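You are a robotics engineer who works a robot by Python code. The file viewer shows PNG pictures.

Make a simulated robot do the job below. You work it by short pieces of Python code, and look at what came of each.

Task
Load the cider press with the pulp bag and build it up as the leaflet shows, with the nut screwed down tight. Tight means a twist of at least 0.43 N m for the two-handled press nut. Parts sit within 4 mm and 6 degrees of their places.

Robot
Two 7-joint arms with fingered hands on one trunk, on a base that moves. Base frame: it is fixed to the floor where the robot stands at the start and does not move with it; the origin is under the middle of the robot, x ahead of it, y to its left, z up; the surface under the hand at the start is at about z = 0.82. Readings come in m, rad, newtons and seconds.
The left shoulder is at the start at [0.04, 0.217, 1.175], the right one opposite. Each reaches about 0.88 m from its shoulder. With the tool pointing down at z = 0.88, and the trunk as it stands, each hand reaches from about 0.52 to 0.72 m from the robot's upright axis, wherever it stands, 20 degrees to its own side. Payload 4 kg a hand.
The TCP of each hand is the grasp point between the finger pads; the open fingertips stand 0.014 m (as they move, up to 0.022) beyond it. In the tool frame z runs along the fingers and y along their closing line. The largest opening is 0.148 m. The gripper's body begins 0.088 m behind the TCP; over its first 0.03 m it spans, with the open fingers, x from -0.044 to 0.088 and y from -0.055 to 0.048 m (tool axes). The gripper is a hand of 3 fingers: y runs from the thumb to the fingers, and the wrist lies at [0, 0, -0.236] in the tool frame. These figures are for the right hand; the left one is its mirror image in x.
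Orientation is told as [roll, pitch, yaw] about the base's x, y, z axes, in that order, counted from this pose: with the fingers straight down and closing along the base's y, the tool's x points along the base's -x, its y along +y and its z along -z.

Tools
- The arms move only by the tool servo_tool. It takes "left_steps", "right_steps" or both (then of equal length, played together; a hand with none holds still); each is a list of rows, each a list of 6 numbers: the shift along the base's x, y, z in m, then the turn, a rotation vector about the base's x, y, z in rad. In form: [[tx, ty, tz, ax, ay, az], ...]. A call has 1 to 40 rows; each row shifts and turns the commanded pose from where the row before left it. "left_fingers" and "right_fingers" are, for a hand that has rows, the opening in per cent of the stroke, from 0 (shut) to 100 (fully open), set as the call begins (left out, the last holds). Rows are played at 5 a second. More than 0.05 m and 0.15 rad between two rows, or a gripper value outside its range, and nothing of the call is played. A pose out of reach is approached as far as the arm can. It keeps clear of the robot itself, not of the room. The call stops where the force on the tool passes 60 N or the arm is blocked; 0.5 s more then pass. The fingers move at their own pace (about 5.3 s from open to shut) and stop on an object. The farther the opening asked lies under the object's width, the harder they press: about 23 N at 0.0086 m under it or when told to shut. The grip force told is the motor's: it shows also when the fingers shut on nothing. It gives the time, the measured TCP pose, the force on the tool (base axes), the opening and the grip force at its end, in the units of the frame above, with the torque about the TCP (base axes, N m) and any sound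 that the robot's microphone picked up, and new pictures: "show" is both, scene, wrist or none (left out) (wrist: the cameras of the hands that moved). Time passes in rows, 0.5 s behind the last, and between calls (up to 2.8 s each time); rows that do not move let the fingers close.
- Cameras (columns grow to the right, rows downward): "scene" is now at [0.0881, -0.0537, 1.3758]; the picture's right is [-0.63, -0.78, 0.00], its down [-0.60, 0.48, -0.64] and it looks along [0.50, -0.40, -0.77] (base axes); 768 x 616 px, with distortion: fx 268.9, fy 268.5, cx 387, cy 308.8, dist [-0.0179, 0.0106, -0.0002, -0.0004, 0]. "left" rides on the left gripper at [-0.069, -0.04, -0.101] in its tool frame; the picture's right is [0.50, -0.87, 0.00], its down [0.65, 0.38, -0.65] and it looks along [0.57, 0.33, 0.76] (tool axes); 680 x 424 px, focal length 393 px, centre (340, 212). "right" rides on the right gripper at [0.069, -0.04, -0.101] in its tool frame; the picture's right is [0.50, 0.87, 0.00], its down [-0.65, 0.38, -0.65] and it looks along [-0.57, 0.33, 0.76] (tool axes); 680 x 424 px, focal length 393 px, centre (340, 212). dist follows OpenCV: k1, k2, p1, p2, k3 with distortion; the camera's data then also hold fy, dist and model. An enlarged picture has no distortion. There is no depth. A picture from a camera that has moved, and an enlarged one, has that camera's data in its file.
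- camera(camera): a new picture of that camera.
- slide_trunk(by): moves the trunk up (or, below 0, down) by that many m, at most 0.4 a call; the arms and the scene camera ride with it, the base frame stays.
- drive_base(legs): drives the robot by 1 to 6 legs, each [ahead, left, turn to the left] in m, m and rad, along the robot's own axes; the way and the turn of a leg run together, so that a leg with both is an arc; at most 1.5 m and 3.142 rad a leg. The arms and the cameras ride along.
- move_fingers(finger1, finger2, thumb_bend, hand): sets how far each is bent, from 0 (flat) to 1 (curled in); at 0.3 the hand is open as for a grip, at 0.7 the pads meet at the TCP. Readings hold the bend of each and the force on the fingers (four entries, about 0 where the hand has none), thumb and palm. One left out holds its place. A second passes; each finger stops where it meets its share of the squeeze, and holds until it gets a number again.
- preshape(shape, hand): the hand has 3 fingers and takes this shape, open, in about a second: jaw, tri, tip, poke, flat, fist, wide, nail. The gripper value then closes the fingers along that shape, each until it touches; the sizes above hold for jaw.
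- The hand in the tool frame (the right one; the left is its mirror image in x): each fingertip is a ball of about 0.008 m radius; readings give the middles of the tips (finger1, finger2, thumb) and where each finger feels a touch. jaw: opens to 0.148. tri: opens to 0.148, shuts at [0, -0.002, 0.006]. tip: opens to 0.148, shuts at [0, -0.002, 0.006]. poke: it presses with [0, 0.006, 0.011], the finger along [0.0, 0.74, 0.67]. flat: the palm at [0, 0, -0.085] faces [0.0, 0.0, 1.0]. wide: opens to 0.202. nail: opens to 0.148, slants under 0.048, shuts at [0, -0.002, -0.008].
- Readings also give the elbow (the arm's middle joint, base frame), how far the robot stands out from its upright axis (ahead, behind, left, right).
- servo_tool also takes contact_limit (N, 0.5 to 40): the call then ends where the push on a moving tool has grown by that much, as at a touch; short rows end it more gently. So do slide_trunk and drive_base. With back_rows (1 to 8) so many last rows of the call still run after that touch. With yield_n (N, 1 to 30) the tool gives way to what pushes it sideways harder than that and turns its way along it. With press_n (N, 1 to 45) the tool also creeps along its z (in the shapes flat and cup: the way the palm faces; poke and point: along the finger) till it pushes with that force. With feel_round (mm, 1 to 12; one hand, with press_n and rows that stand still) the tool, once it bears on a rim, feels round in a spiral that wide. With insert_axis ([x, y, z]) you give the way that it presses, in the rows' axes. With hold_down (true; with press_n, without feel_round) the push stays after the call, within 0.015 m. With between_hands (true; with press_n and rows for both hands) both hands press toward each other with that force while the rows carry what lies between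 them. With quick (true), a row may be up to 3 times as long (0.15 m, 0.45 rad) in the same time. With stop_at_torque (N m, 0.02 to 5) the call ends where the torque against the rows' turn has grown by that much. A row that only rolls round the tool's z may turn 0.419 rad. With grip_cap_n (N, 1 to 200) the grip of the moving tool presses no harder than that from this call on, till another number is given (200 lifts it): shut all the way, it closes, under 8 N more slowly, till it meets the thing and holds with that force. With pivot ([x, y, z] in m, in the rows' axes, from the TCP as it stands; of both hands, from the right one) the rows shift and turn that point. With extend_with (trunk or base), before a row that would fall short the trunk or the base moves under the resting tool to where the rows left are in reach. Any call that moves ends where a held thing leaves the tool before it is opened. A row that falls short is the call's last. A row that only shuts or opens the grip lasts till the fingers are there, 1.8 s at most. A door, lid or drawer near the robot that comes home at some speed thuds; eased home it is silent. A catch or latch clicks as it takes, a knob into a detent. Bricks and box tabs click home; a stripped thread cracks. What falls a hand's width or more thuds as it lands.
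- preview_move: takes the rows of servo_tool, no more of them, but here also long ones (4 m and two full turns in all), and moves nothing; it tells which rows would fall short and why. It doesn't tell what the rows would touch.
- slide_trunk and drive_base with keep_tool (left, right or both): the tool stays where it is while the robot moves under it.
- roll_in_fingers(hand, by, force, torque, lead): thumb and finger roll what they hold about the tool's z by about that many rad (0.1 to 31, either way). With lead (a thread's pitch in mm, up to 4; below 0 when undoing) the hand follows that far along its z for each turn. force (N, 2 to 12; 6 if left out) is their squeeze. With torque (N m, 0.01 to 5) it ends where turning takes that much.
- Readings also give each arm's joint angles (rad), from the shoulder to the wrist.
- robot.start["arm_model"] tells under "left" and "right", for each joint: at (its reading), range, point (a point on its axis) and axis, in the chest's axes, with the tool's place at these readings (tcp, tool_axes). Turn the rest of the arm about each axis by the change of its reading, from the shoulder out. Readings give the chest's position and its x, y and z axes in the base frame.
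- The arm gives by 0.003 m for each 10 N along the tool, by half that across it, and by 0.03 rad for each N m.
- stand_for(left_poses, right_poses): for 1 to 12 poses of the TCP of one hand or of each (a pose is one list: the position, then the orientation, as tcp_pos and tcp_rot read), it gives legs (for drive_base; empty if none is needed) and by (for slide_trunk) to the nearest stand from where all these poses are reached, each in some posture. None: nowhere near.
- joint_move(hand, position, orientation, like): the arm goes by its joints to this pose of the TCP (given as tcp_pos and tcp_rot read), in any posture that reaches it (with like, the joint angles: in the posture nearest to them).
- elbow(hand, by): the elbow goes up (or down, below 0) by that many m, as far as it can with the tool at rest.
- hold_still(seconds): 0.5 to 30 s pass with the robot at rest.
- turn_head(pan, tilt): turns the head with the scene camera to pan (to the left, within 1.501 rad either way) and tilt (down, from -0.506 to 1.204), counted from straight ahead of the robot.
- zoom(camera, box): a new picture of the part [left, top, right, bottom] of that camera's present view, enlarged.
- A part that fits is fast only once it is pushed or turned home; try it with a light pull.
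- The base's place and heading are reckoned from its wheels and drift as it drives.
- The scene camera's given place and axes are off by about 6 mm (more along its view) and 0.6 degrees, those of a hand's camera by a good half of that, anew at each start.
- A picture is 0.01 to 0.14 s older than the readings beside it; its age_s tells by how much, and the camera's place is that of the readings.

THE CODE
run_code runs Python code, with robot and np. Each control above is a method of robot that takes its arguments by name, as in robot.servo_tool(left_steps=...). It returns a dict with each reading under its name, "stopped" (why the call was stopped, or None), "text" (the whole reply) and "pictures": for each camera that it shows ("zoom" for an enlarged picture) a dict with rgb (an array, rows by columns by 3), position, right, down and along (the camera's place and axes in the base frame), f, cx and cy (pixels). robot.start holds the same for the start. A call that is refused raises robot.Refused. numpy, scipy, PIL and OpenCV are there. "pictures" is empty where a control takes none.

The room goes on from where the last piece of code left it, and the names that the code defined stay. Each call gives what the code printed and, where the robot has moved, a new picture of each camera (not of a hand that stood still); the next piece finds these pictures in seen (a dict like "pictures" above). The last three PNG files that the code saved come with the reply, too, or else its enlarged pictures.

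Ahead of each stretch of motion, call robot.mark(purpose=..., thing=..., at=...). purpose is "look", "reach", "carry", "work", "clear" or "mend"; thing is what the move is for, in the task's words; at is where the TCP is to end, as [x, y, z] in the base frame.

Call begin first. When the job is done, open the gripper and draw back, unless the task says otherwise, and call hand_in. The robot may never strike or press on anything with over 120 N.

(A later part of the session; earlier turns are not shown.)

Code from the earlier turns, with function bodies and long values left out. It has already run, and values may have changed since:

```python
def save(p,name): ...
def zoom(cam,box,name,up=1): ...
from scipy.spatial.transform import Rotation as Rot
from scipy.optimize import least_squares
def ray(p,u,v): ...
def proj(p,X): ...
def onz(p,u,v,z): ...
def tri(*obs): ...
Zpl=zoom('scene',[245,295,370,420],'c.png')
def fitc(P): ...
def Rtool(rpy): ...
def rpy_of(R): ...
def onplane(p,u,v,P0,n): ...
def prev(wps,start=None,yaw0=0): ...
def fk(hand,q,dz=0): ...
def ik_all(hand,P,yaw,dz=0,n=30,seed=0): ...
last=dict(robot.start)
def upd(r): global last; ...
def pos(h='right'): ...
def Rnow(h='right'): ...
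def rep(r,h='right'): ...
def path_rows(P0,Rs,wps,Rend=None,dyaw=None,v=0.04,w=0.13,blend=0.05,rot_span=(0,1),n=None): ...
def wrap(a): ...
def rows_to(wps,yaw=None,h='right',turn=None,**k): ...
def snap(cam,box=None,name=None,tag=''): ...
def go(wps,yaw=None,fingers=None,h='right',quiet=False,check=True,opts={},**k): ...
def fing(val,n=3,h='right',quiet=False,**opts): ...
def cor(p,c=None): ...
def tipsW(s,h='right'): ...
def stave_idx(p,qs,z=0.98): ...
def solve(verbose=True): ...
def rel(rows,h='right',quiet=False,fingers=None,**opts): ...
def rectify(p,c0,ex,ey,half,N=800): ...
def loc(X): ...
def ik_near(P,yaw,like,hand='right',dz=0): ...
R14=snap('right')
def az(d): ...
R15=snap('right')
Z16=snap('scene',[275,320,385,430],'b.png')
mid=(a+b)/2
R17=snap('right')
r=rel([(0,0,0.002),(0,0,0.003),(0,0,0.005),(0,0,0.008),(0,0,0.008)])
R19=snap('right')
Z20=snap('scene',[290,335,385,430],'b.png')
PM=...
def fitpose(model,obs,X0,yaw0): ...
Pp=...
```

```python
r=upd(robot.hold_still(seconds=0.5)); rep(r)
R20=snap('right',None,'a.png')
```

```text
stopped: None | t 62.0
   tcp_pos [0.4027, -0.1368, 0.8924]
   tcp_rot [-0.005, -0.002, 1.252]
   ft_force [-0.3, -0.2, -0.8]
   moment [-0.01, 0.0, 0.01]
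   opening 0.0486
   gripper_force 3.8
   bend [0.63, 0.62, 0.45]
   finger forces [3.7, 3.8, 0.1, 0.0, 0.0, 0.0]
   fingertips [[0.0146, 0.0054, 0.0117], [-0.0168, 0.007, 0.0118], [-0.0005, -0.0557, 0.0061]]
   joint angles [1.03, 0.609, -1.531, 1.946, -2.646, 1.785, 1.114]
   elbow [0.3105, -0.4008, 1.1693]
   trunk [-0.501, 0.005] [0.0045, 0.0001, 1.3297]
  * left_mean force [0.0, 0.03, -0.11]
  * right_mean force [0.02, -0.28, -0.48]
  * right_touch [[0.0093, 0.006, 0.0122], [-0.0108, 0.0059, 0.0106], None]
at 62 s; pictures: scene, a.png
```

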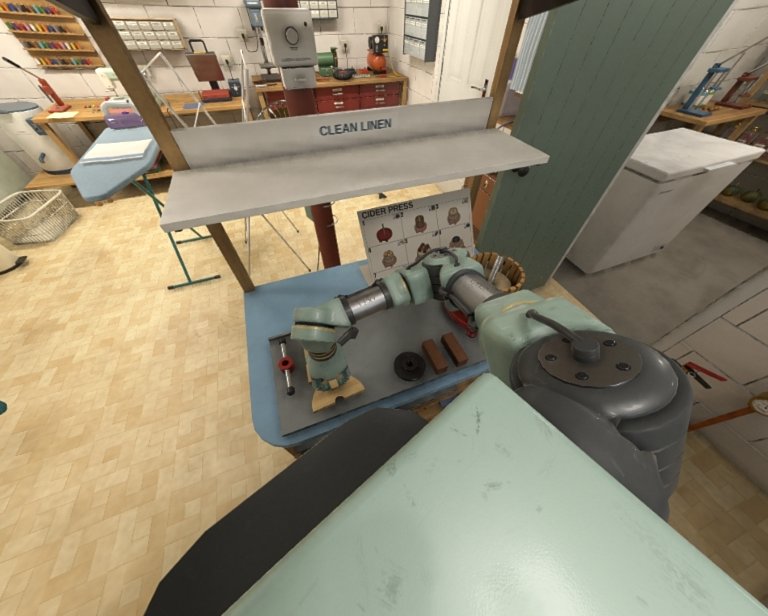

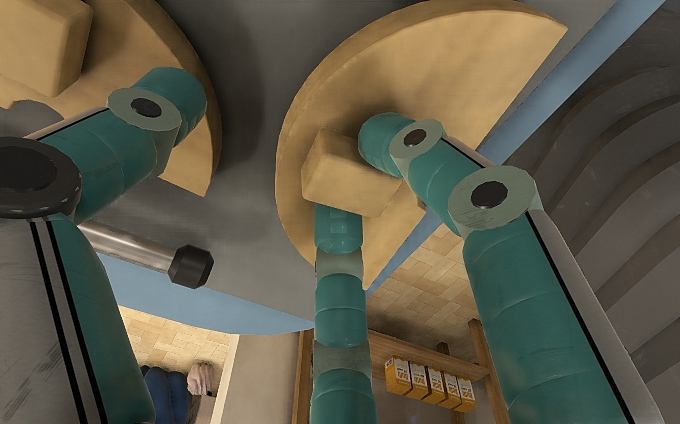

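```python
AX=-17.7; SP=np.array([0.334,-0.6525]); SP3=np.r_[SP,0]
g=SP3+az(AX)*0.049
r=go([(0.403,-0.14,0.98),(0.39,-0.40,1.13),(g[0],g[1],1.13)],yaw=67.7,v=0.024,blend=0.08)
R21=snap('right'); Z21=snap('scene',[440,190,560,320],'b.png')
```

```text
stopped: None | t 69.0
   tcp_pos [0.3818, -0.6682, 1.1287]
   tcp_rot [0.004, 0.0, 1.185]
   ft_force [0.8, 0.3, -1.4]
   moment [0.0, -0.06, 0.01]
   opening 0.0485
   gripper_force 3.7
   bend [0.63, 0.62, 0.45]
   finger forces [3.7, 3.7, 0.0, 0.0, 0.1, 0.1]
   fingertips [[0.0146, 0.0054, 0.0117], [-0.0168, 0.007, 0.0118], [-0.0005, -0.0557, 0.0061]]
   joint angles [1.545, 1.445, -1.403, 1.22, -2.34, 2.103, -0.562]
   elbow [0.1174, -0.5744, 1.3317]
   trunk [-0.501, 0.005] [0.0042, -0.0008, 1.3299]
  * right_touch [[0.0082, 0.0066, 0.0106], [-0.0111, 0.0057, 0.0119], None]
  * right joints allow a turn about the tool's z of [3.665, -2.443]
at 69 s; pictures: scene, right, b.png
```

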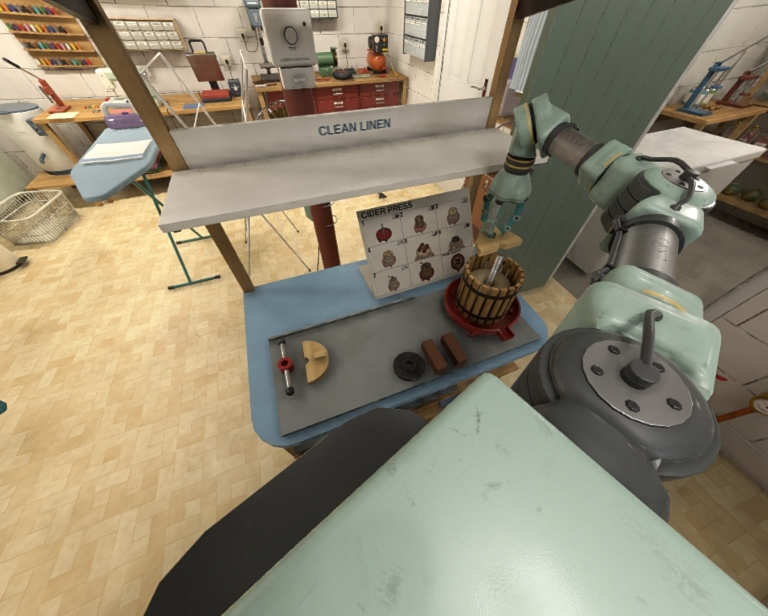

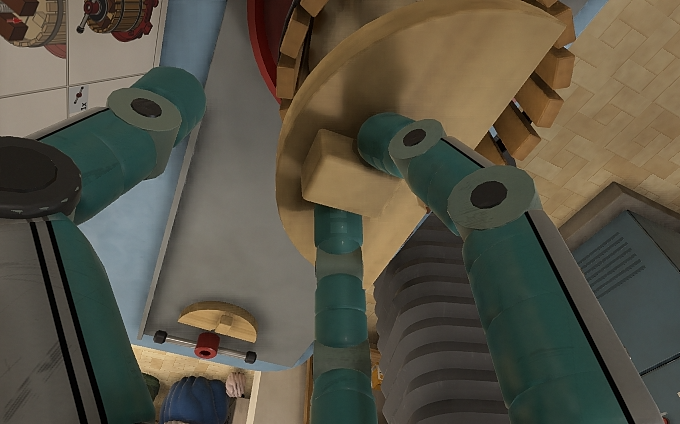

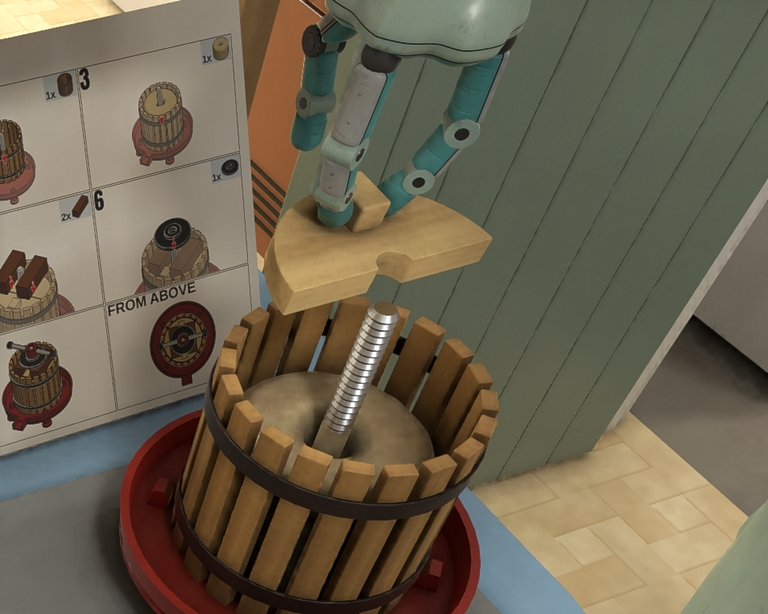

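```python
Pp,Rp=fitpose(PM,[(R21,'R',567,28),(R21,'L',366,292),(R21,'koL',301,198),(R21,'kiL',375,219),(R21,'kiR',404,179),(R21,'koR',325,155),(R21,'kobR',321,128),
 (Z21,'L',291,293),(Z21,'Lb',284,315),(Z21,'R',493,238),(Z21,'Rb',478,261),(Z21,'nL',376,268),(Z21,'nR',411,259)],np.r_[SP,1.1],-18)
print('tool-frame',Rnow().T@(Pp-pos()))
print('spindle top',onz(cor(Z21),386,308.5,1.0763))
st_=[(228,360),(231,385),(247,412),(276,438),(316,459),(359,469),(402,471),(441,465),(469,449),(486,427),(488,401),(478,374),(457,349),(428,328),(236,336),(255,319)]
print('basket',fitc([onz(cor(Z21),*q,1.021) for q in st_]))
for k in PM: print(k,Rp@np.array(PM[k])+Pp)
```

```text
pos [ 0.3356 -0.6524  1.1045] rpy deg [  1.9  -7.8 -17.8] res [-1. -0. -2. -2. -0.  2. -0.  1. -3.  2. -2.  1. -4. -3.  5. -1.  0. -1.  4.  5.  4.  4.  5.  3.  6.  3.]
tool-frame [0.0027 0.0486 0.0244]
spindle top [ 0.3334 -0.6529  1.0763]
basket (array([ 0.3333, -0.6532]), np.float64(0.0764), 0.00041)
L [ 0.3563 -0.587   1.1068]
R [ 0.3149 -0.7178  1.1023]
Lb [ 0.3587 -0.5872  1.0899]
Rb [ 0.3173 -0.7179  1.0854]
nL [ 0.3393 -0.6409  1.1049]
nR [ 0.332  -0.6639  1.1041]
kiL [ 0.3647 -0.6526  1.1268]
kiR [ 0.3591 -0.6703  1.1262]
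koL [ 0.3916 -0.6613  1.1306]
koR [ 0.386 -0.679  1.13 ]
kobR [ 0.3888 -0.6797  1.1122]
kobL [ 0.3947 -0.6612  1.1129]
at 69 s; pictures: none, as the robot has not moved
```

```python
r=rel([(-0.001,0.0,-0.006)]+[(0,0,-0.02)]*5+[(0,0,-0.003)]*3+[(0,0,-0.002)]*6,contact_limit=3)
R22=snap('right'); Z22=snap('scene',[440,220,545,330],'b.png')
```

```text
stopped: stopped in row 5 (right hand): the force on the tool changed by as much as was asked; the commanded pose now lies on the row's line, as far along as the tool got | t 72.8
   tcp_pos [0.3791, -0.6678, 1.0574]
   tcp_rot [0.005, 0.0, 1.185]
   ft_force [0.5, 0.0, -1.7]
   moment [-0.01, -0.02, 0.02]
   opening 0.0464
   gripper_force 3.1
   bend [0.64, 0.62, 0.45]
   finger forces [3.2, 3.3, 0.0, 0.0, 0.1, 0.0]
   fingertips [[0.0153, 0.0022, 0.0115], [-0.0171, 0.0075, 0.0123], [-0.0005, -0.0557, 0.0061]]
   joint angles [1.332, 1.449, -1.41, 1.225, -2.133, 1.799, -0.401]
   elbow [0.1105, -0.5754, 1.3179]
   trunk [-0.501, 0.005] [0.0043, -0.0008, 1.3299]
  * right_touch [[0.0079, 0.0051, 0.0126], [-0.012, 0.0061, 0.012], None]
  * right joints allow a turn about the tool's z of [3.316, -2.618]
  * stopped in row 5 (right hand) the force on the tool changed by as much as was asked; the commanded pose now lies on the row's line, as far along as the tool got
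at 73 s; pictures: scene, right, b.png
```

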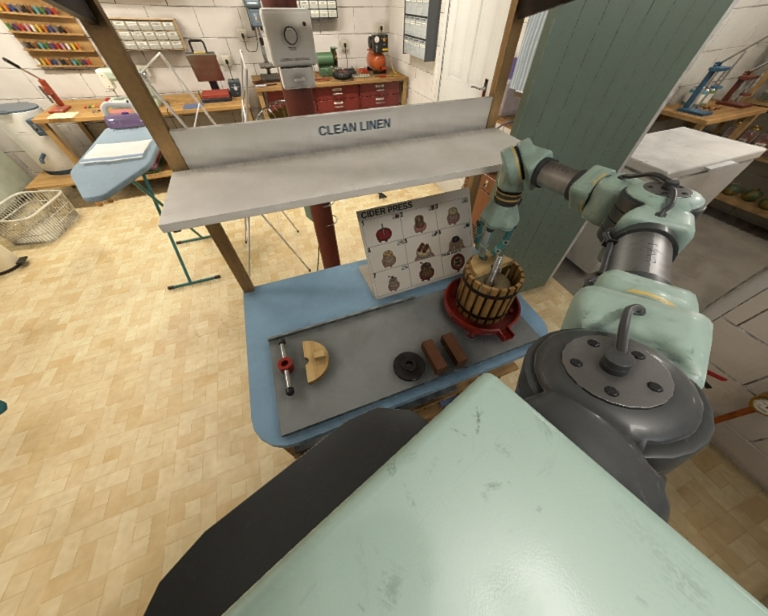

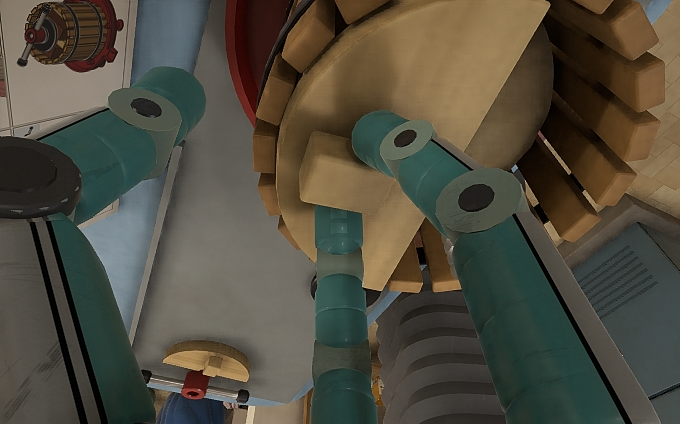

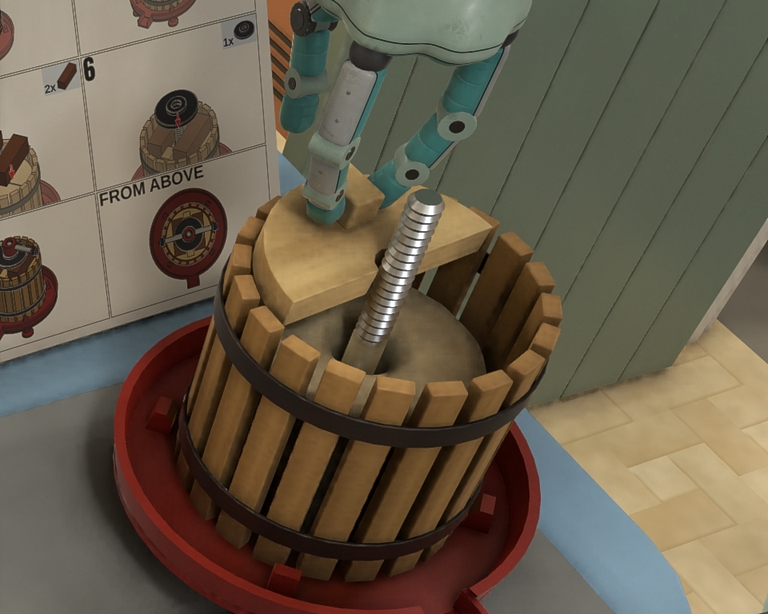

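```python
Pp,Rp=fitpose(PM,[(R22,'R',550,4),(R22,'koL',301,202),(R22,'kiL',377,215),(R22,'kiR',396,176),(R22,'koR',318,153),(R22,'kobR',312,131),
 (Z22,'L',291,302),(Z22,'Lb',286,324),(Z22,'R',495,226),(Z22,'Rb',480,249),(Z22,'nL',375,265)],np.r_[SP,1.03],-18)
print('tool-frame',Rnow().T@(Pp-pos()))
print('spindle top',onz(cor(Z22),427,197.5,1.0763))
st_=[(243,252),(244,284),(265,319),(300,350),(345,372),(395,385),(446,388),(490,381),(524,363),(545,336),(549,305),(539,274),(514,244),(252,226)]
print('basket',fitc([onz(cor(Z22),*q,1.021) for q in st_]))
def plate_clear(Pp,Rp,C=SP):
    for a in range(-90,91,30):
        X=Rp@np.array([0.0686*np.cos(np.radians(a))-0.0014*(abs(a)<90),0.0686*np.sin(np.radians(a)),-0.017])+Pp
        Y=X+Rp[:,2]*0.017
        print(a,'r bottom %.4f z %.4f | r top %.4f'%(np.linalg.norm(X[:2]-C),X[2],np.linalg.norm(Y[:2]-C)))
plate_clear(Pp,Rp)
p=snap('right',[230,0,450,300],'a.png')
```

```text
pos [ 0.3357 -0.6548  1.0313] rpy deg [  2.9  -6.9 -11.6] res [ 2. -1. -2.  1. -1.  2.  1. -1. -3.  4. -2. -3.  3. -0. -4.  1.  0.  2. -0.  1.  5.  5.]
tool-frame [0.0043 0.045  0.0263]
spindle top [ 0.3338 -0.6517  1.0763]
basket (array([ 0.3344, -0.6541]), np.float64(0.0766), 0.00037)
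-90 r bottom 0.0697 z 1.0110 | r top 0.0705
-60 r bottom 0.0709 z 1.0154 | r top 0.0706
-30 r bottom 0.0713 z 1.0197 | r top 0.0700
0 r bottom 0.0709 z 1.0225 | r top 0.0688
30 r bottom 0.0699 z 1.0232 | r top 0.0677
60 r bottom 0.0687 z 1.0214 | r top 0.0669
90 r bottom 0.0675 z 1.0180 | r top 0.0666
at 73 s; pictures: a.png
```

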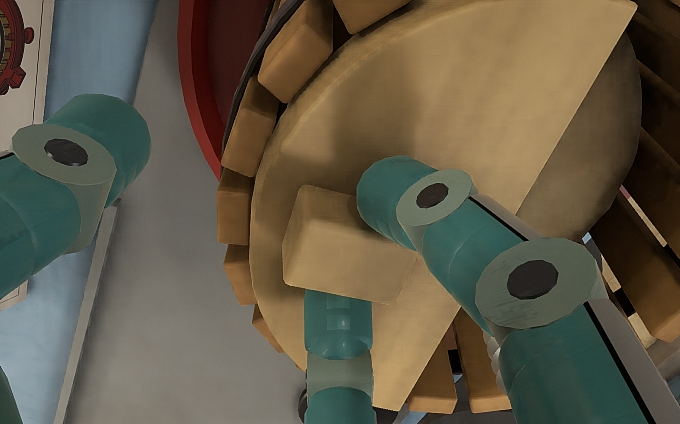

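```python
piv=[float(x) for x in Pp-pos()]
r=rel([(-0.001,0.0011,0.0005,0,0,-0.05)]*2+[(0,0,-0.003)]*2+[(0,0,-0.005)]*5,contact_limit=3,pivot=piv)
R23=snap('right'); Z23=snap('scene',[440,220,545,330],'b.png')
```

```text
stopped: None | t 75.2
   tcp_pos [0.3767, -0.6697, 1.0273]
   tcp_rot [0.007, -0.002, 1.089]
   ft_force [-0.1, -0.3, -0.6]
   moment [0.02, 0.0, 0.04]
   opening 0.0461
   gripper_force 3.7
   bend [0.63, 0.63, 0.44]
   finger forces [3.7, 3.5, 0.1, 0.0, 0.1, 0.1]
   fingertips [[0.0153, 0.0041, 0.013], [-0.017, 0.0054, 0.0108], [-0.0005, -0.0557, 0.0061]]
   joint angles [1.248, 1.44, -1.412, 1.204, -2.061, 1.688, -0.271]
   elbow [0.1176, -0.5757, 1.3115]
   trunk [-0.501, 0.005] [0.0042, -0.0009, 1.3299]
  * right_touch [[0.0102, 0.0044, 0.0127], [-0.0107, 0.005, 0.012], None]
  * right joints allow a turn about the tool's z of [3.316, -2.618]
at 75 s; pictures: scene, right, b.png
```

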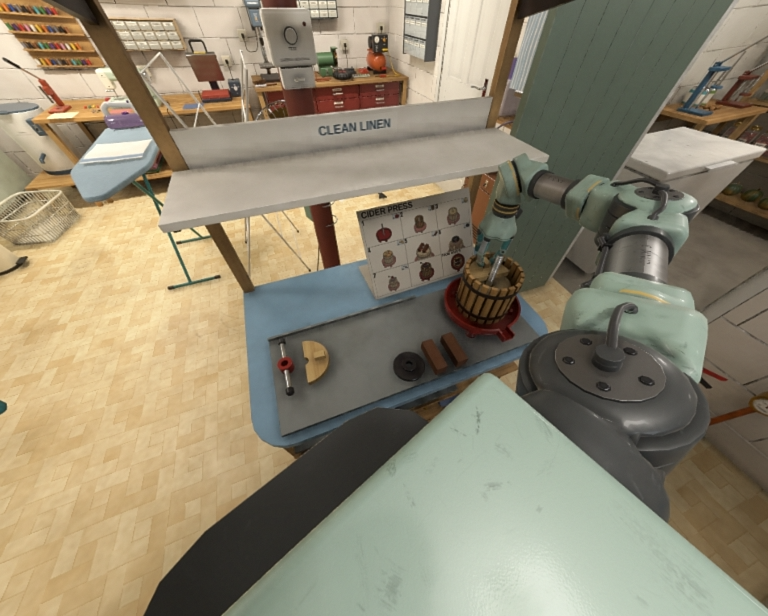

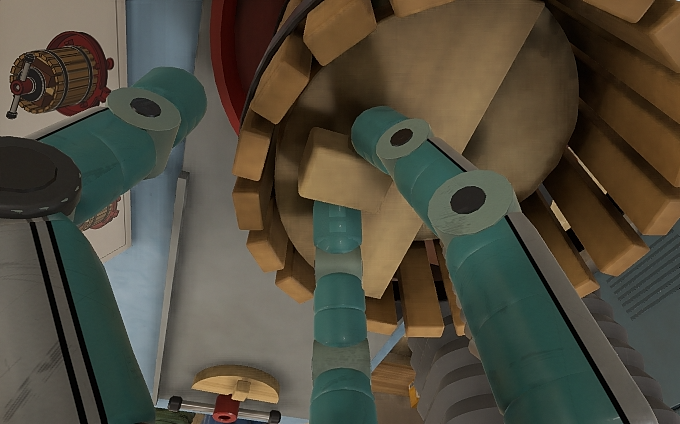

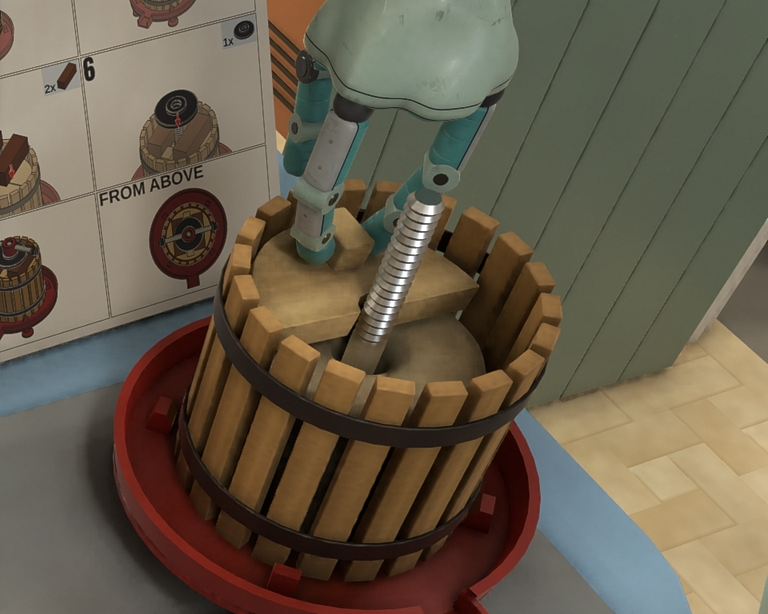

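```python
Pp,Rp=fitpose(PM,[(R23,'R',545,3),(R23,'L',379,299),(R23,'koL',298,195),(R23,'kiL',378,213),(R23,'kiR',398,173),(R23,'koR',317,148),(R23,'kobR',312,126),
 (Z23,'R',479,284),(Z23,'Rb',467,306),(Z23,'nL',358,314)],np.r_[SP,1.0],-18)
plate_clear(Pp,Rp)
```

```text
pos [ 0.3343 -0.6531  1.002 ] rpy deg [  6.5  -5.4 -17.9] res [ 2.  0.  1. -2.  1.  3. -2.  1. -1. -3. -2.  2. -2. -2.  2.  3. -2.  3.  3. -1.]
-90 r bottom 0.0667 z 0.9775 | r top 0.0686
-60 r bottom 0.0676 z 0.9816 | r top 0.0684
-30 r bottom 0.0685 z 0.9868 | r top 0.0680
0 r bottom 0.0690 z 0.9915 | r top 0.0674
30 r bottom 0.0693 z 0.9945 | r top 0.0669
60 r bottom 0.0695 z 0.9950 | r top 0.0671
90 r bottom 0.0697 z 0.9929 | r top 0.0677
at 75 s; pictures: none, as the robot has not moved
```

```python
piv=[float(x) for x in Pp-pos()]; w=-0.035*az(AX)
r=rel([(0,0,-0.003,*w)]*2+[(0,0,-0.002)]*9,contact_limit=3,pivot=piv)
R24=snap('right'); Z24=snap('scene',[440,220,545,330],'b.png')
```

```text
stopped: stopped in row 7 (right hand): the force on the tool changed by as much as was asked; the commanded pose now lies on the row's line, as far along as the tool got | t 77.0
   tcp_pos [0.3772, -0.6678, 1.0173]
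   tcp_rot [-0.008, 0.062, 1.086]
   ft_force [0.8, 0.6, 0.5]
   moment [-0.02, 0.02, 0.02]
   opening 0.0459
   gripper_force 4.2
   bend [0.63, 0.63, 0.44]
   finger forces [3.8, 4.1, 0.0, 0.0, 0.0, 0.0]
   fingertips [[0.0153, 0.0021, 0.0135], [-0.017, 0.0054, 0.0108], [-0.0005, -0.0557, 0.0061]]
   joint angles [1.229, 1.438, -1.422, 1.269, -2.122, 1.656, -0.176]
   elbow [0.1124, -0.5755, 1.3078]
   trunk [-0.501, 0.005] [0.0042, -0.0006, 1.3299]
  * right_touch [[0.0089, 0.0038, 0.0123], [-0.0104, 0.0052, 0.0106], None]
  * right joints allow a turn about the tool's z of [3.142, -2.793]
  * stopped in row 7 (right hand) the force on the tool changed by as much as was asked; the commanded pose now lies on the row's line, as far along as the tool got
at 77 s; pictures: scene, right, b.png
```

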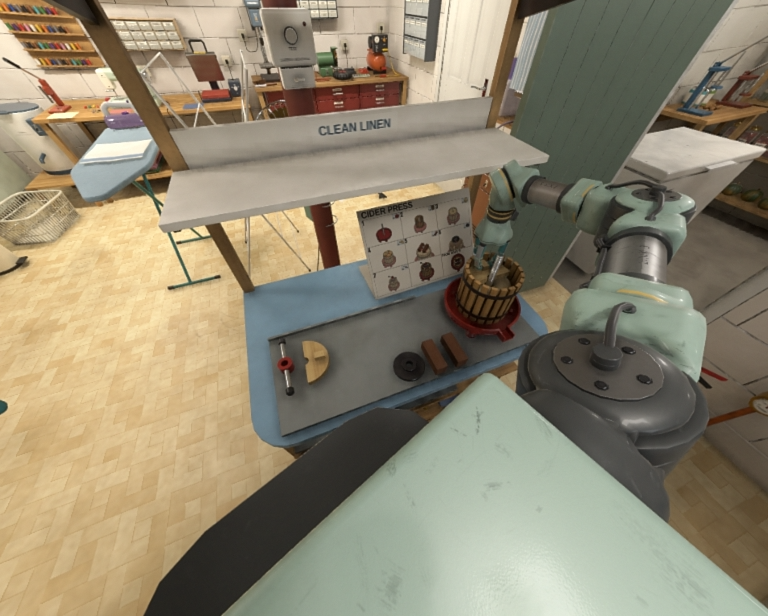

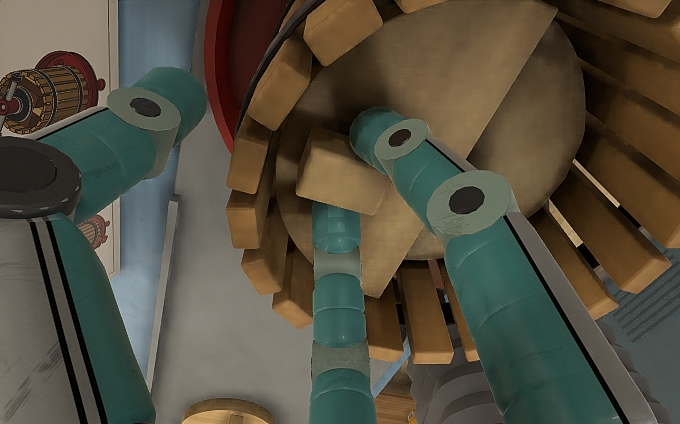

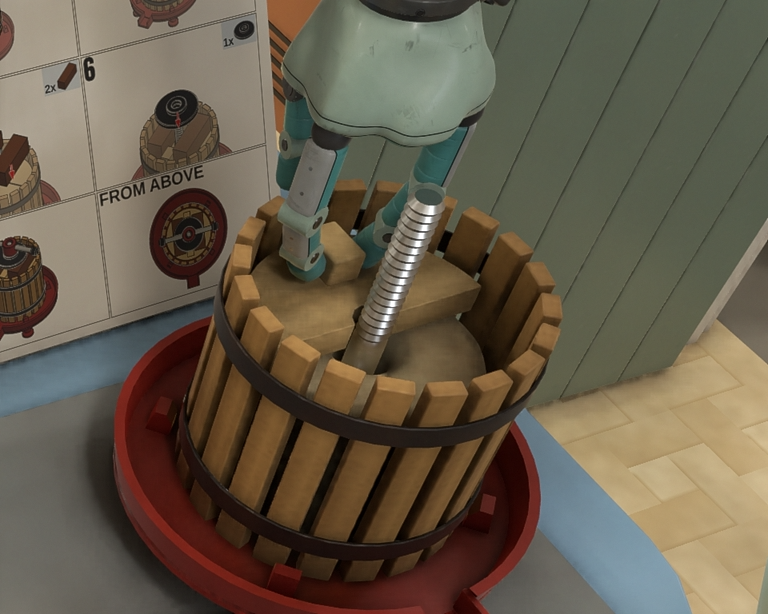

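```python
Pp,Rp=fitpose(PM,[(R24,'R',559,8),(R24,'L',378,297),(R24,'koL',295,194),(R24,'kiL',374,215),(R24,'koR',315,148),(R24,'kobR',311,126),
 (Z24,'R',481,286),(Z24,'Rb',468,309),(Z24,'nL',354,325)],np.r_[SP,1.0],-18)
plate_clear(Pp,Rp)
# bag top from the far silhouette
for z in [0.965,0.97,0.975]:
    print(z,fitc([onz(cor(R14),*q,z) for q in [(212,30),(213,70),(232,115),(262,148),(300,170),(390,167),(425,147),(455,112),(469,65),(466,20)]]))
p=snap('right',[330,0,620,320],'a.png')
```

```text
pos [ 0.3334 -0.6535  0.9942] rpy deg [  0.2  -2.7 -18.1] res [-1. -1. -0.  0.  0.  2. -1.  1. -3.  2. -1. -3.  4.  3.  4.  2.  4.  1.]
-90 r bottom 0.0697 z 0.9769 | r top 0.0698
-60 r bottom 0.0691 z 0.9785 | r top 0.0688
-30 r bottom 0.0684 z 0.9798 | r top 0.0677
0 r bottom 0.0677 z 0.9804 | r top 0.0669
30 r bottom 0.0673 z 0.9801 | r top 0.0665
60 r bottom 0.0672 z 0.9790 | r top 0.0667
90 r bottom 0.0675 z 0.9775 | r top 0.0674
0.965 (array([ 0.3335, -0.651 ]), np.float64(0.0662), 0.00065)
0.97 (array([ 0.3324, -0.6526]), np.float64(0.0645), 0.00063)
0.975 (array([ 0.3314, -0.6543]), np.float64(0.0629), 0.00062)
at 77 s; pictures: a.png
```

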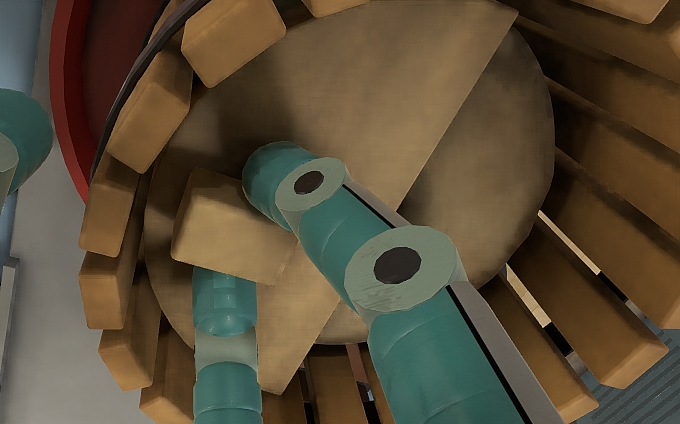

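```python
r=rel([(0.0003,0.0003,-0.0012)]*2,quiet=True); print(r['right_ft_force'])
robot.mark(purpose='clear',thing='first half plate',at=[0.378,-0.66,1.10])
r=upd(robot.move_fingers(finger1=0.56,finger2=0.56,hand='right')); rep(r)
R25=snap('right'); Z25=snap('scene',[440,220,545,330],'b.png'); ZB=snap('scene',[268,328,346,402],'c.png')
```

```text
[-0.7, -1.1, 1.8]
stopped: None | t 79.1
   tcp_pos [0.3774, -0.6674, 1.0148]
   tcp_rot [-0.008, 0.062, 1.084]
   ft_force [-1.3, -1.1, 4.6]
   moment [0.11, 0.02, 0.04]
   opening 0.0604
   gripper_force 2.1
   bend [0.56, 0.56, 0.44]
   finger forces [0.0, 3.8, 0.0, 0.1, 0.0, 0.0]
   fingertips [[0.0288, 0.0125, 0.011], [-0.0286, 0.0138, 0.009], [-0.0005, -0.0557, 0.0061]]
   joint angles [1.225, 1.433, -1.422, 1.26, -2.117, 1.651, -0.178]
   elbow [0.115, -0.5739, 1.3109]
   trunk [-0.501, 0.005] [0.0042, -0.0002, 1.3307]
  * left_mean force [0.23, -0.05, 0.04]
  * right_mean force [-0.21, -0.88, 2.55]
  * right_touch [None, [-0.0298, 0.0127, 0.0188], None]
at 79 s; pictures: scene, right, b.png, c.png
```

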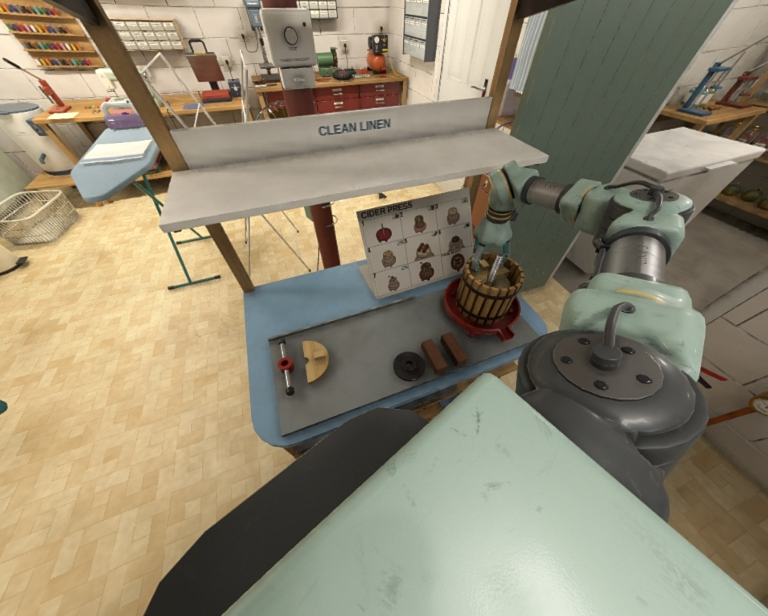

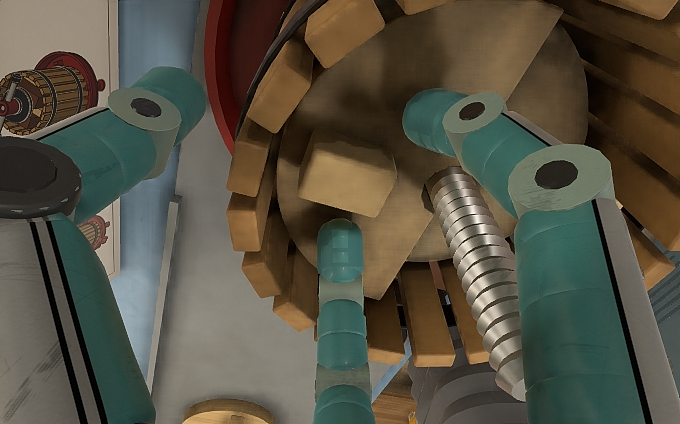

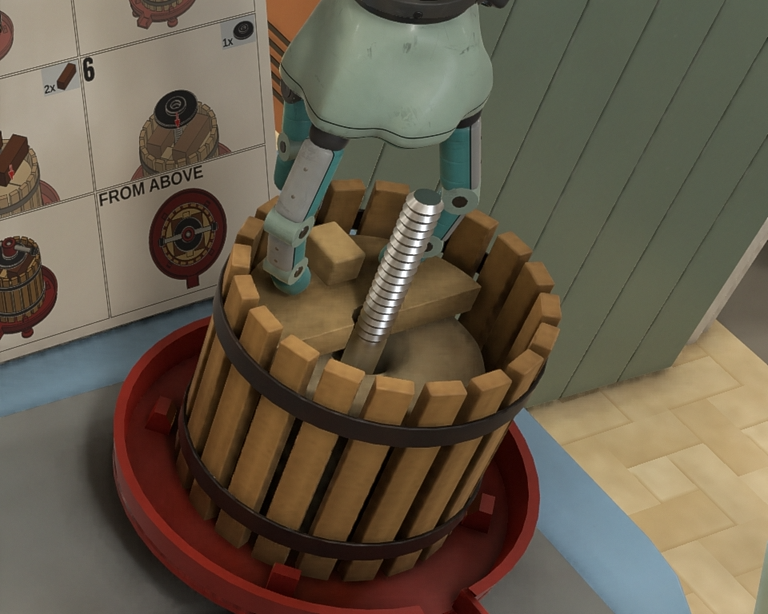

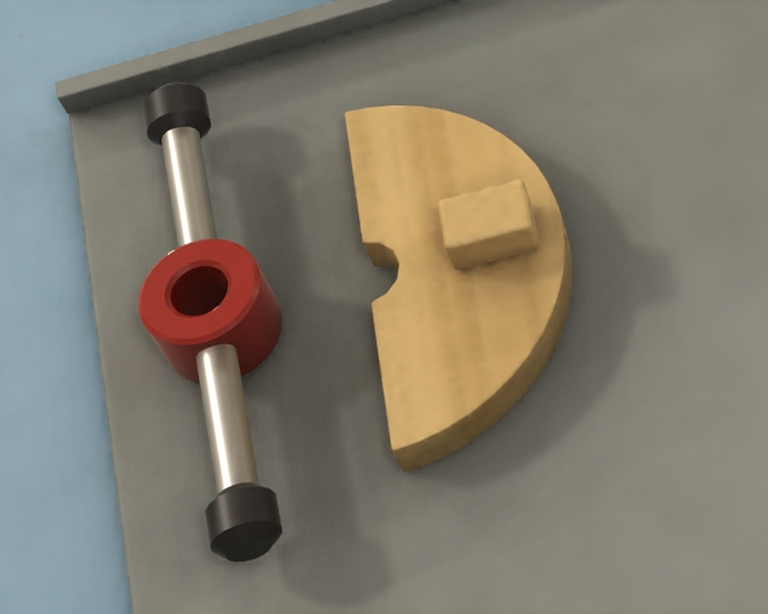

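```python
Pp,Rp=fitpose(PM,[(R25,'R',563,10),(R25,'L',381,301),(R25,'koL',298,196),(R25,'kiL',376,218),(R25,'kiR',397,177),(R25,'koR',318,151),(R25,'kobR',313,128)],np.r_[SP,1.0],-18)
Q=cor(ZB); a=onz(Q,345,112,0.851); b=onz(Q,392,450,0.851); midB=(a+b)/2; t_=(b-a)/np.linalg.norm(b-a); radB=np.array([-t_[1],t_[0],0]); print('B edge',a,b,np.linalg.norm(b-a),'dir',np.degrees(np.arctan2(radB[1],radB[0])), midB+radB*0.047)
gB=midB+radB*0.047; g=SP3-az(AX)*0.044
def prev(wps):
    P=pos(); y=np.degrees(last['right_tcp_rot'][2]); rows=[]
    for q,yw in wps:
        rows.append(list(np.array(q)-P)+[0,0,np.radians(yw-y)]); P=np.array(q); y=yw
    w=Rot.from_matrix(Rtool([0,0,last['right_tcp_rot'][2]])@Rnow().T).as_rotvec()
    rows.insert(0,[0,0,0,*w])
    r=robot.preview_move(right_steps=[[float(a) for a in x] for x in rows]); print(r['text'])
for yw in (-108,-116):
    prev([((0.377,-0.667,1.12),62),((0.43,-0.4,1.1),20),((gB[0],gB[1],0.95),-21.6),((gB[0],gB[1],0.87),-21.6),((gB[0],gB[1],0.98),-21.6),((0.38,-0.4,1.13),-70),((g[0],g[1],1.13),yw),((g[0],g[1],1.012),yw)])
```

```text
pos [ 0.3331 -0.6508  0.9938] rpy deg [  0.7  -1.4 -18. ] res [-0.  1.  0. -0.  0.  2. -0.  0.  1. -1. -3.  0.  1. -3.]
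B edge [ 0.5864 -0.1378  0.851 ] [ 0.4596 -0.0874  0.851 ] 0.13643396940099684 dir -111.70475161288762 [ 0.5056 -0.1563  0.851 ]
every row is in reach
right fingertips at the last pose, as now bent (base frame): [[0.314, -0.615, 1.001], [0.297, -0.67, 1.003], [0.239, -0.622, 1.006]]
every row is in reach
right fingertips at the last pose, as now bent (base frame): [[0.317, -0.619, 1.001], [0.293, -0.67, 1.003], [0.242, -0.615, 1.006]]
at 79 s; pictures: scene
```

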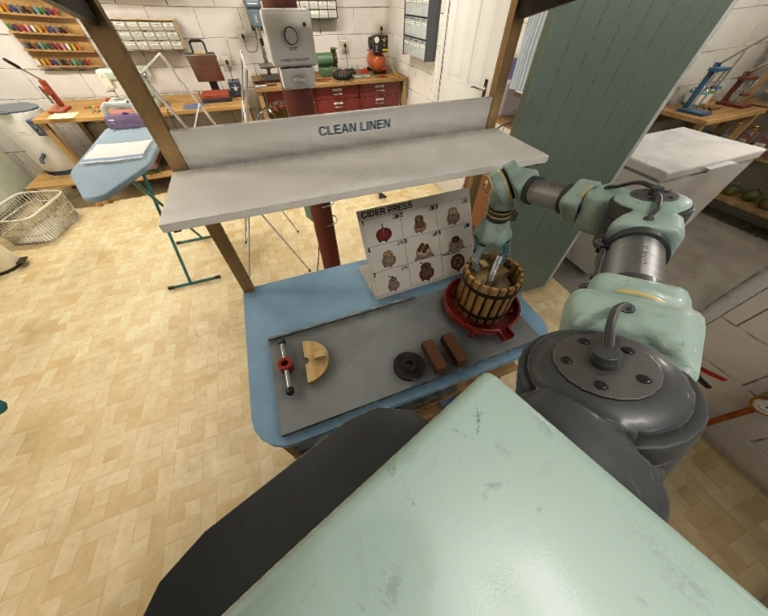

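```python
robot.mark(purpose='reach',thing='second half plate',at=[float(gB[0]),float(gB[1]),0.870])
r=go([(0.378,-0.667,1.125),(0.43,-0.45,1.11),(gB[0],gB[1],0.98),(gB[0],gB[1],0.905)],yaw=-21.7,v=0.03,rot_span=(0.15,0.88),blend=[0.04,0.08,0.05])
R26=snap('right'); Z26=snap('scene',[440,220,545,330],'b.png')
```

```text
stopped: None | t 85.6
   tcp_pos [0.5062, -0.1566, 0.9054]
   tcp_rot [-0.003, 0.01, -0.375]
   ft_force [-0.2, 0.3, 0.7]
   moment [0.02, 0.0, -0.01]
   opening 0.0634
   gripper_force 0.0
   bend [0.56, 0.56, 0.44]
   finger forces [0.0, 0.0, 0.1, 0.0, 0.1, 0.0]
   fingertips [[0.0289, 0.0166, 0.0058], [-0.0286, 0.0173, 0.0059], [-0.0005, -0.0557, 0.0061]]
   joint angles [1.042, 0.525, -1.335, 1.559, -2.599, 1.843, 2.351]
   elbow [0.3298, -0.3737, 1.1691]
   trunk [-0.501, 0.005] [0.0047, 0.0011, 1.3308]
  * right joints allow a turn about the tool's z of [0.873, -5.76]
at 86 s; pictures: scene, right, b.png
```

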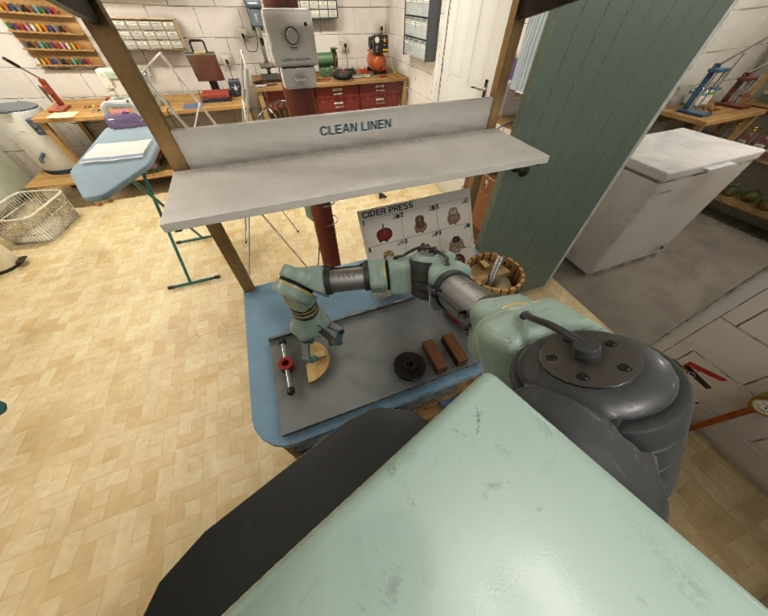

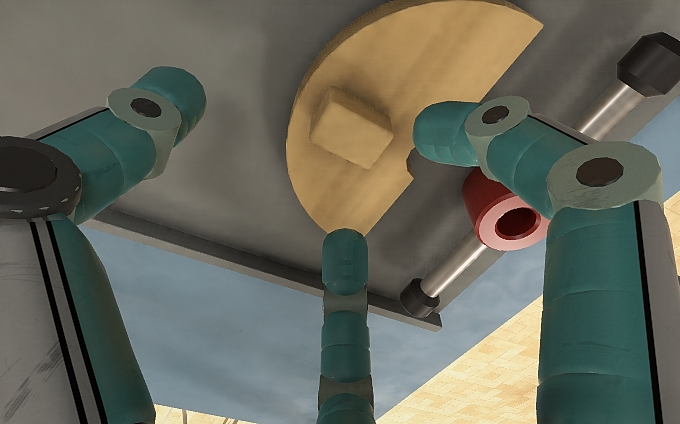

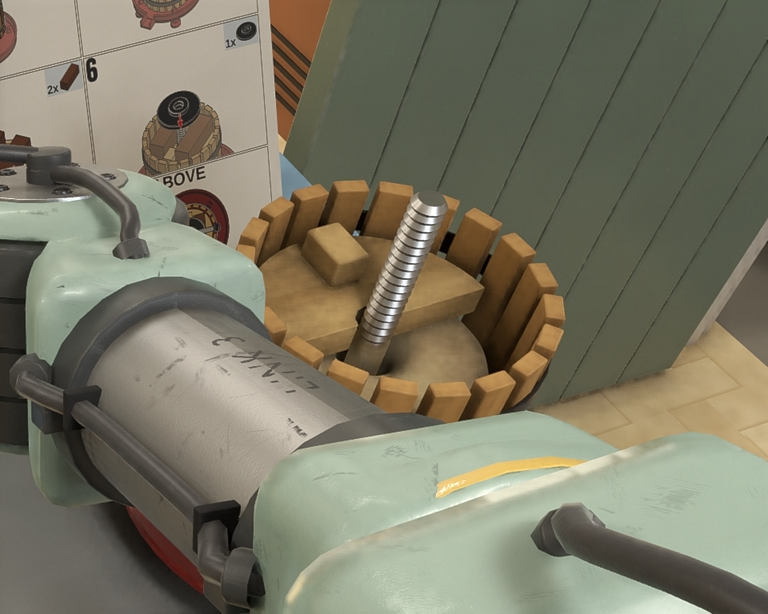

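```python
Pp,Rp=fitpose(PM,[(R26,'R',544,25),(R26,'koL',310,139),(R26,'kiL',369,170),(R26,'kiR',394,133),(R26,'koR',332,101),(R26,'kobR',330,87),(R26,'nL',414,179),(ZB,'L',345,112),(ZB,'R',392,450)],midB,-111)
gB=Pp+Rp[:,0]*0.047; print(gB)
assert np.linalg.norm(gB[:2]-[0.5056,-0.1563])<0.004
r=go([(gB[0],gB[1],0.8712)],yaw=-21.7,v=0.012)
r=upd(robot.move_fingers(finger1=0.7,finger2=0.7,hand='right')); rep(r)
R27=snap('right')
```

```text
pos [ 0.5246 -0.1108  0.8499] rpy deg [   0.2   -3.9 -112.8] res [  0.  -1.  -2.   2.  -1.  -1.  -0.   2.  -0.   1.  -1.  -7.  -2.  -3.  -2.  -1. -10.   4.]
[ 0.5064 -0.1541  0.8532]
stopped: None | t 87.1
   tcp_pos [0.5072, -0.1541, 0.8711]
   tcp_rot [0.003, -0.003, -0.382]
   ft_force [0.6, 0.5, 1.1]
   moment [-0.03, 0.02, 0.02]
   opening 0.0634
   gripper_force 0.0
   bend [0.56, 0.56, 0.44]
   finger forces [0.0, 0.0, 0.0, 0.1, 0.0, 0.0]
   fingertips [[0.0289, 0.0166, 0.0058], [-0.0286, 0.0173, 0.0059], [-0.0005, -0.0557, 0.0061]]
   joint angles [1.016, 0.504, -1.389, 1.497, -2.578, 1.724, 2.405]
   elbow [0.3286, -0.3667, 1.1592]
   trunk [-0.501, 0.005] [0.0064, 0.0, 1.3291]
  * right joints allow a turn about the tool's z of [0.698, -5.76]
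stopped: None | t 88.5
   tcp_pos [0.5069, -0.1543, 0.871]
   tcp_rot [0.003, -0.002, -0.382]
   ft_force [1.0, 0.5, 1.4]
   moment [0.01, -0.01, 0.01]
   opening 0.0492
   gripper_force 7.2
   bend [0.64, 0.65, 0.44]
   finger forces [6.7, 6.7, 0.0, 0.1, 0.0, 0.1]
   fingertips [[0.0155, 0.0062, 0.0086], [-0.0146, 0.0048, 0.009], [-0.0005, -0.0557, 0.0061]]
   joint angles [1.016, 0.504, -1.389, 1.497, -2.576, 1.723, 2.405]
   elbow [0.3286, -0.3667, 1.1592]
   trunk [-0.501, 0.005] [0.0063, 0.0, 1.3291]
  * left_mean force [-0.05, 0.03, -0.07]
  * right_mean force [0.33, 0.04, 0.08]
  * right_touch [[0.0099, 0.0063, 0.0096], [-0.0097, 0.0044, 0.0091], None]
at 89 s; pictures: scene, right
```

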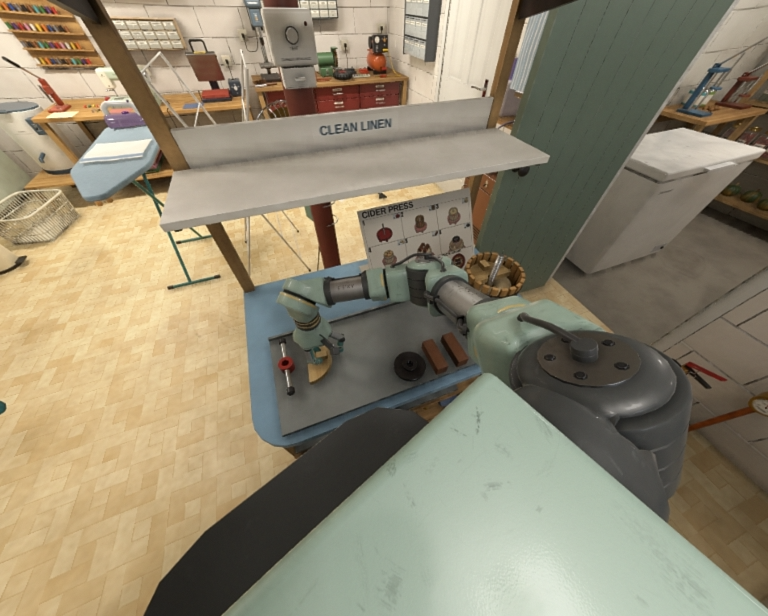

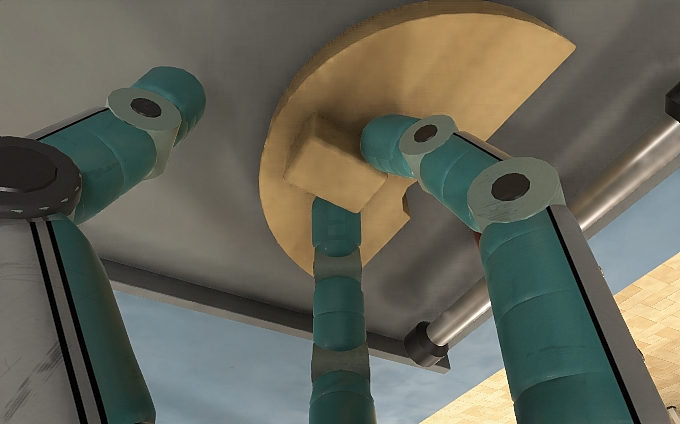

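```python
g=SP3-az(AX)*0.046
robot.mark(purpose='carry',thing='second half plate',at=[float(g[0]),float(g[1]),1.014])
r=go([(0.503,-0.158,0.98),(0.39,-0.40,1.125),(g[0],g[1],1.125)],yaw=-107.7,v=0.024,blend=0.08,rot_span=(0.1,0.92))
R28=snap('right'); Z28=snap('scene',[445,205,565,335],'b.png')
```

```text
stopped: None | t 95.2
   tcp_pos [0.2901, -0.6387, 1.123]
   tcp_rot [-0.001, -0.004, -1.878]
   ft_force [-0.6, 0.9, -1.7]
   moment [0.01, 0.0, 0.01]
   opening 0.0492
   gripper_force 6.7
   bend [0.64, 0.65, 0.44]
   finger forces [6.7, 6.7, 0.0, 0.0, 0.1, 0.0]
   fingertips [[0.0155, 0.0062, 0.0086], [-0.016, 0.0061, 0.01], [-0.0005, -0.0557, 0.0061]]
   joint angles [1.077, 1.749, -1.082, 1.632, -2.103, 1.899, 2.742]
   elbow [0.0141, -0.5805, 1.3632]
   trunk [-0.501, 0.005] [0.0039, -0.002, 1.3298]
  * right_touch [[0.0105, 0.0059, 0.0098], [-0.009, 0.006, 0.0096], None]
  * right joints allow a turn about the tool's z of [0.175, -5.76]
at 95 s; pictures: scene, right, b.png
```

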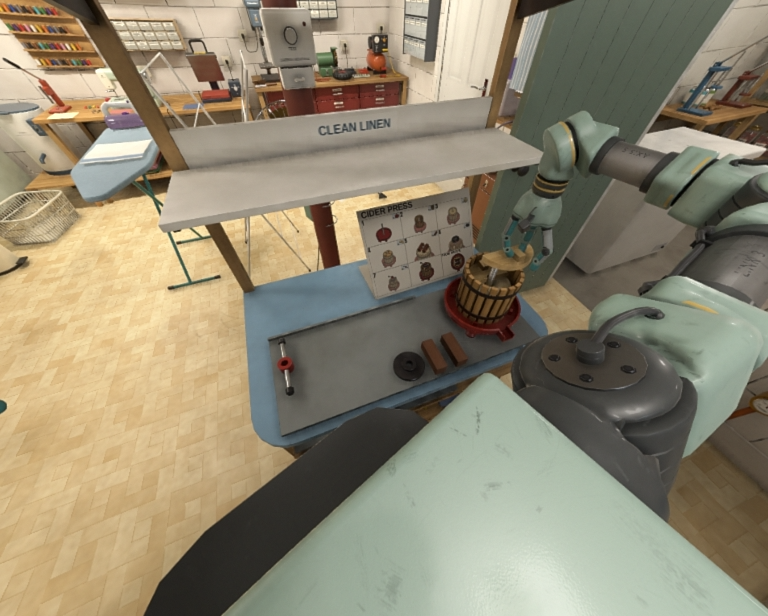

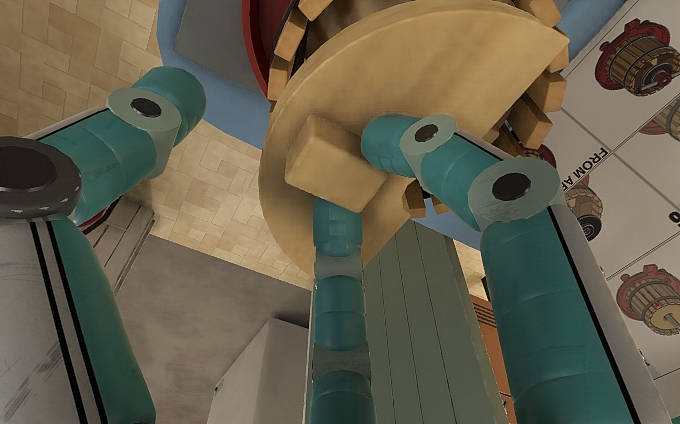

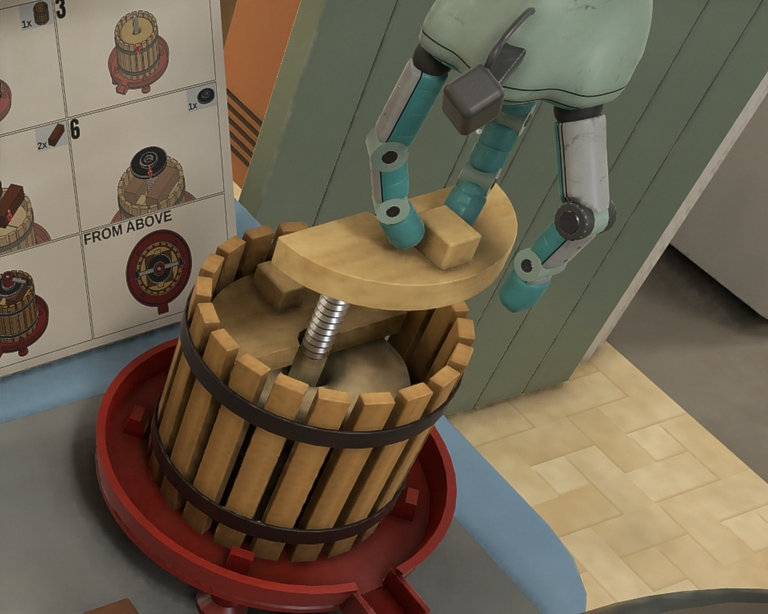

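```python
Pp,Rp=fitpose(PM,[(R28,'R',571,40),(R28,'koL',284,181),(R28,'kiL',358,214),(R28,'kiR',388,175),(R28,'koR',310,136),(R28,'kobR',311,113),(R28,'nL',411,218),
 (Z28,'R',278,237),(Z28,'Rb',273,261),(Z28,'koR',451,247),(Z28,'koL',480,236),(Z28,'kobR',444,271),(Z28,'kobL',472,260),(Z28,'kiL',445,205)],np.r_[SP,1.1],162)
print('tool-frame',Rnow().T@(Pp-pos()))
plate_clear(Pp,Rp)
```

```text
pos [ 0.3322 -0.6531  1.102 ] rpy deg [  3.4  -0.1 163. ] res [-8.  0. -2.  1. -2. -0. -4. -1. -3.  2. -3. -1.  1.  0. -4. -1. -6. -1. -3. -3. -3. -2. -8.  0. -5.  1. -4. -3.]
tool-frame [-0.0009  0.0445  0.021 ]
-90 r bottom 0.0664 z 1.0810 | r top 0.0674
-60 r bottom 0.0668 z 1.0816 | r top 0.0676
-30 r bottom 0.0677 z 1.0831 | r top 0.0681
0 r bottom 0.0688 z 1.0851 | r top 0.0687
30 r bottom 0.0698 z 1.0871 | r top 0.0692
60 r bottom 0.0704 z 1.0886 | r top 0.0695
90 r bottom 0.0706 z 1.0891 | r top 0.0696
at 95 s; pictures: none, as the robot has not moved
```

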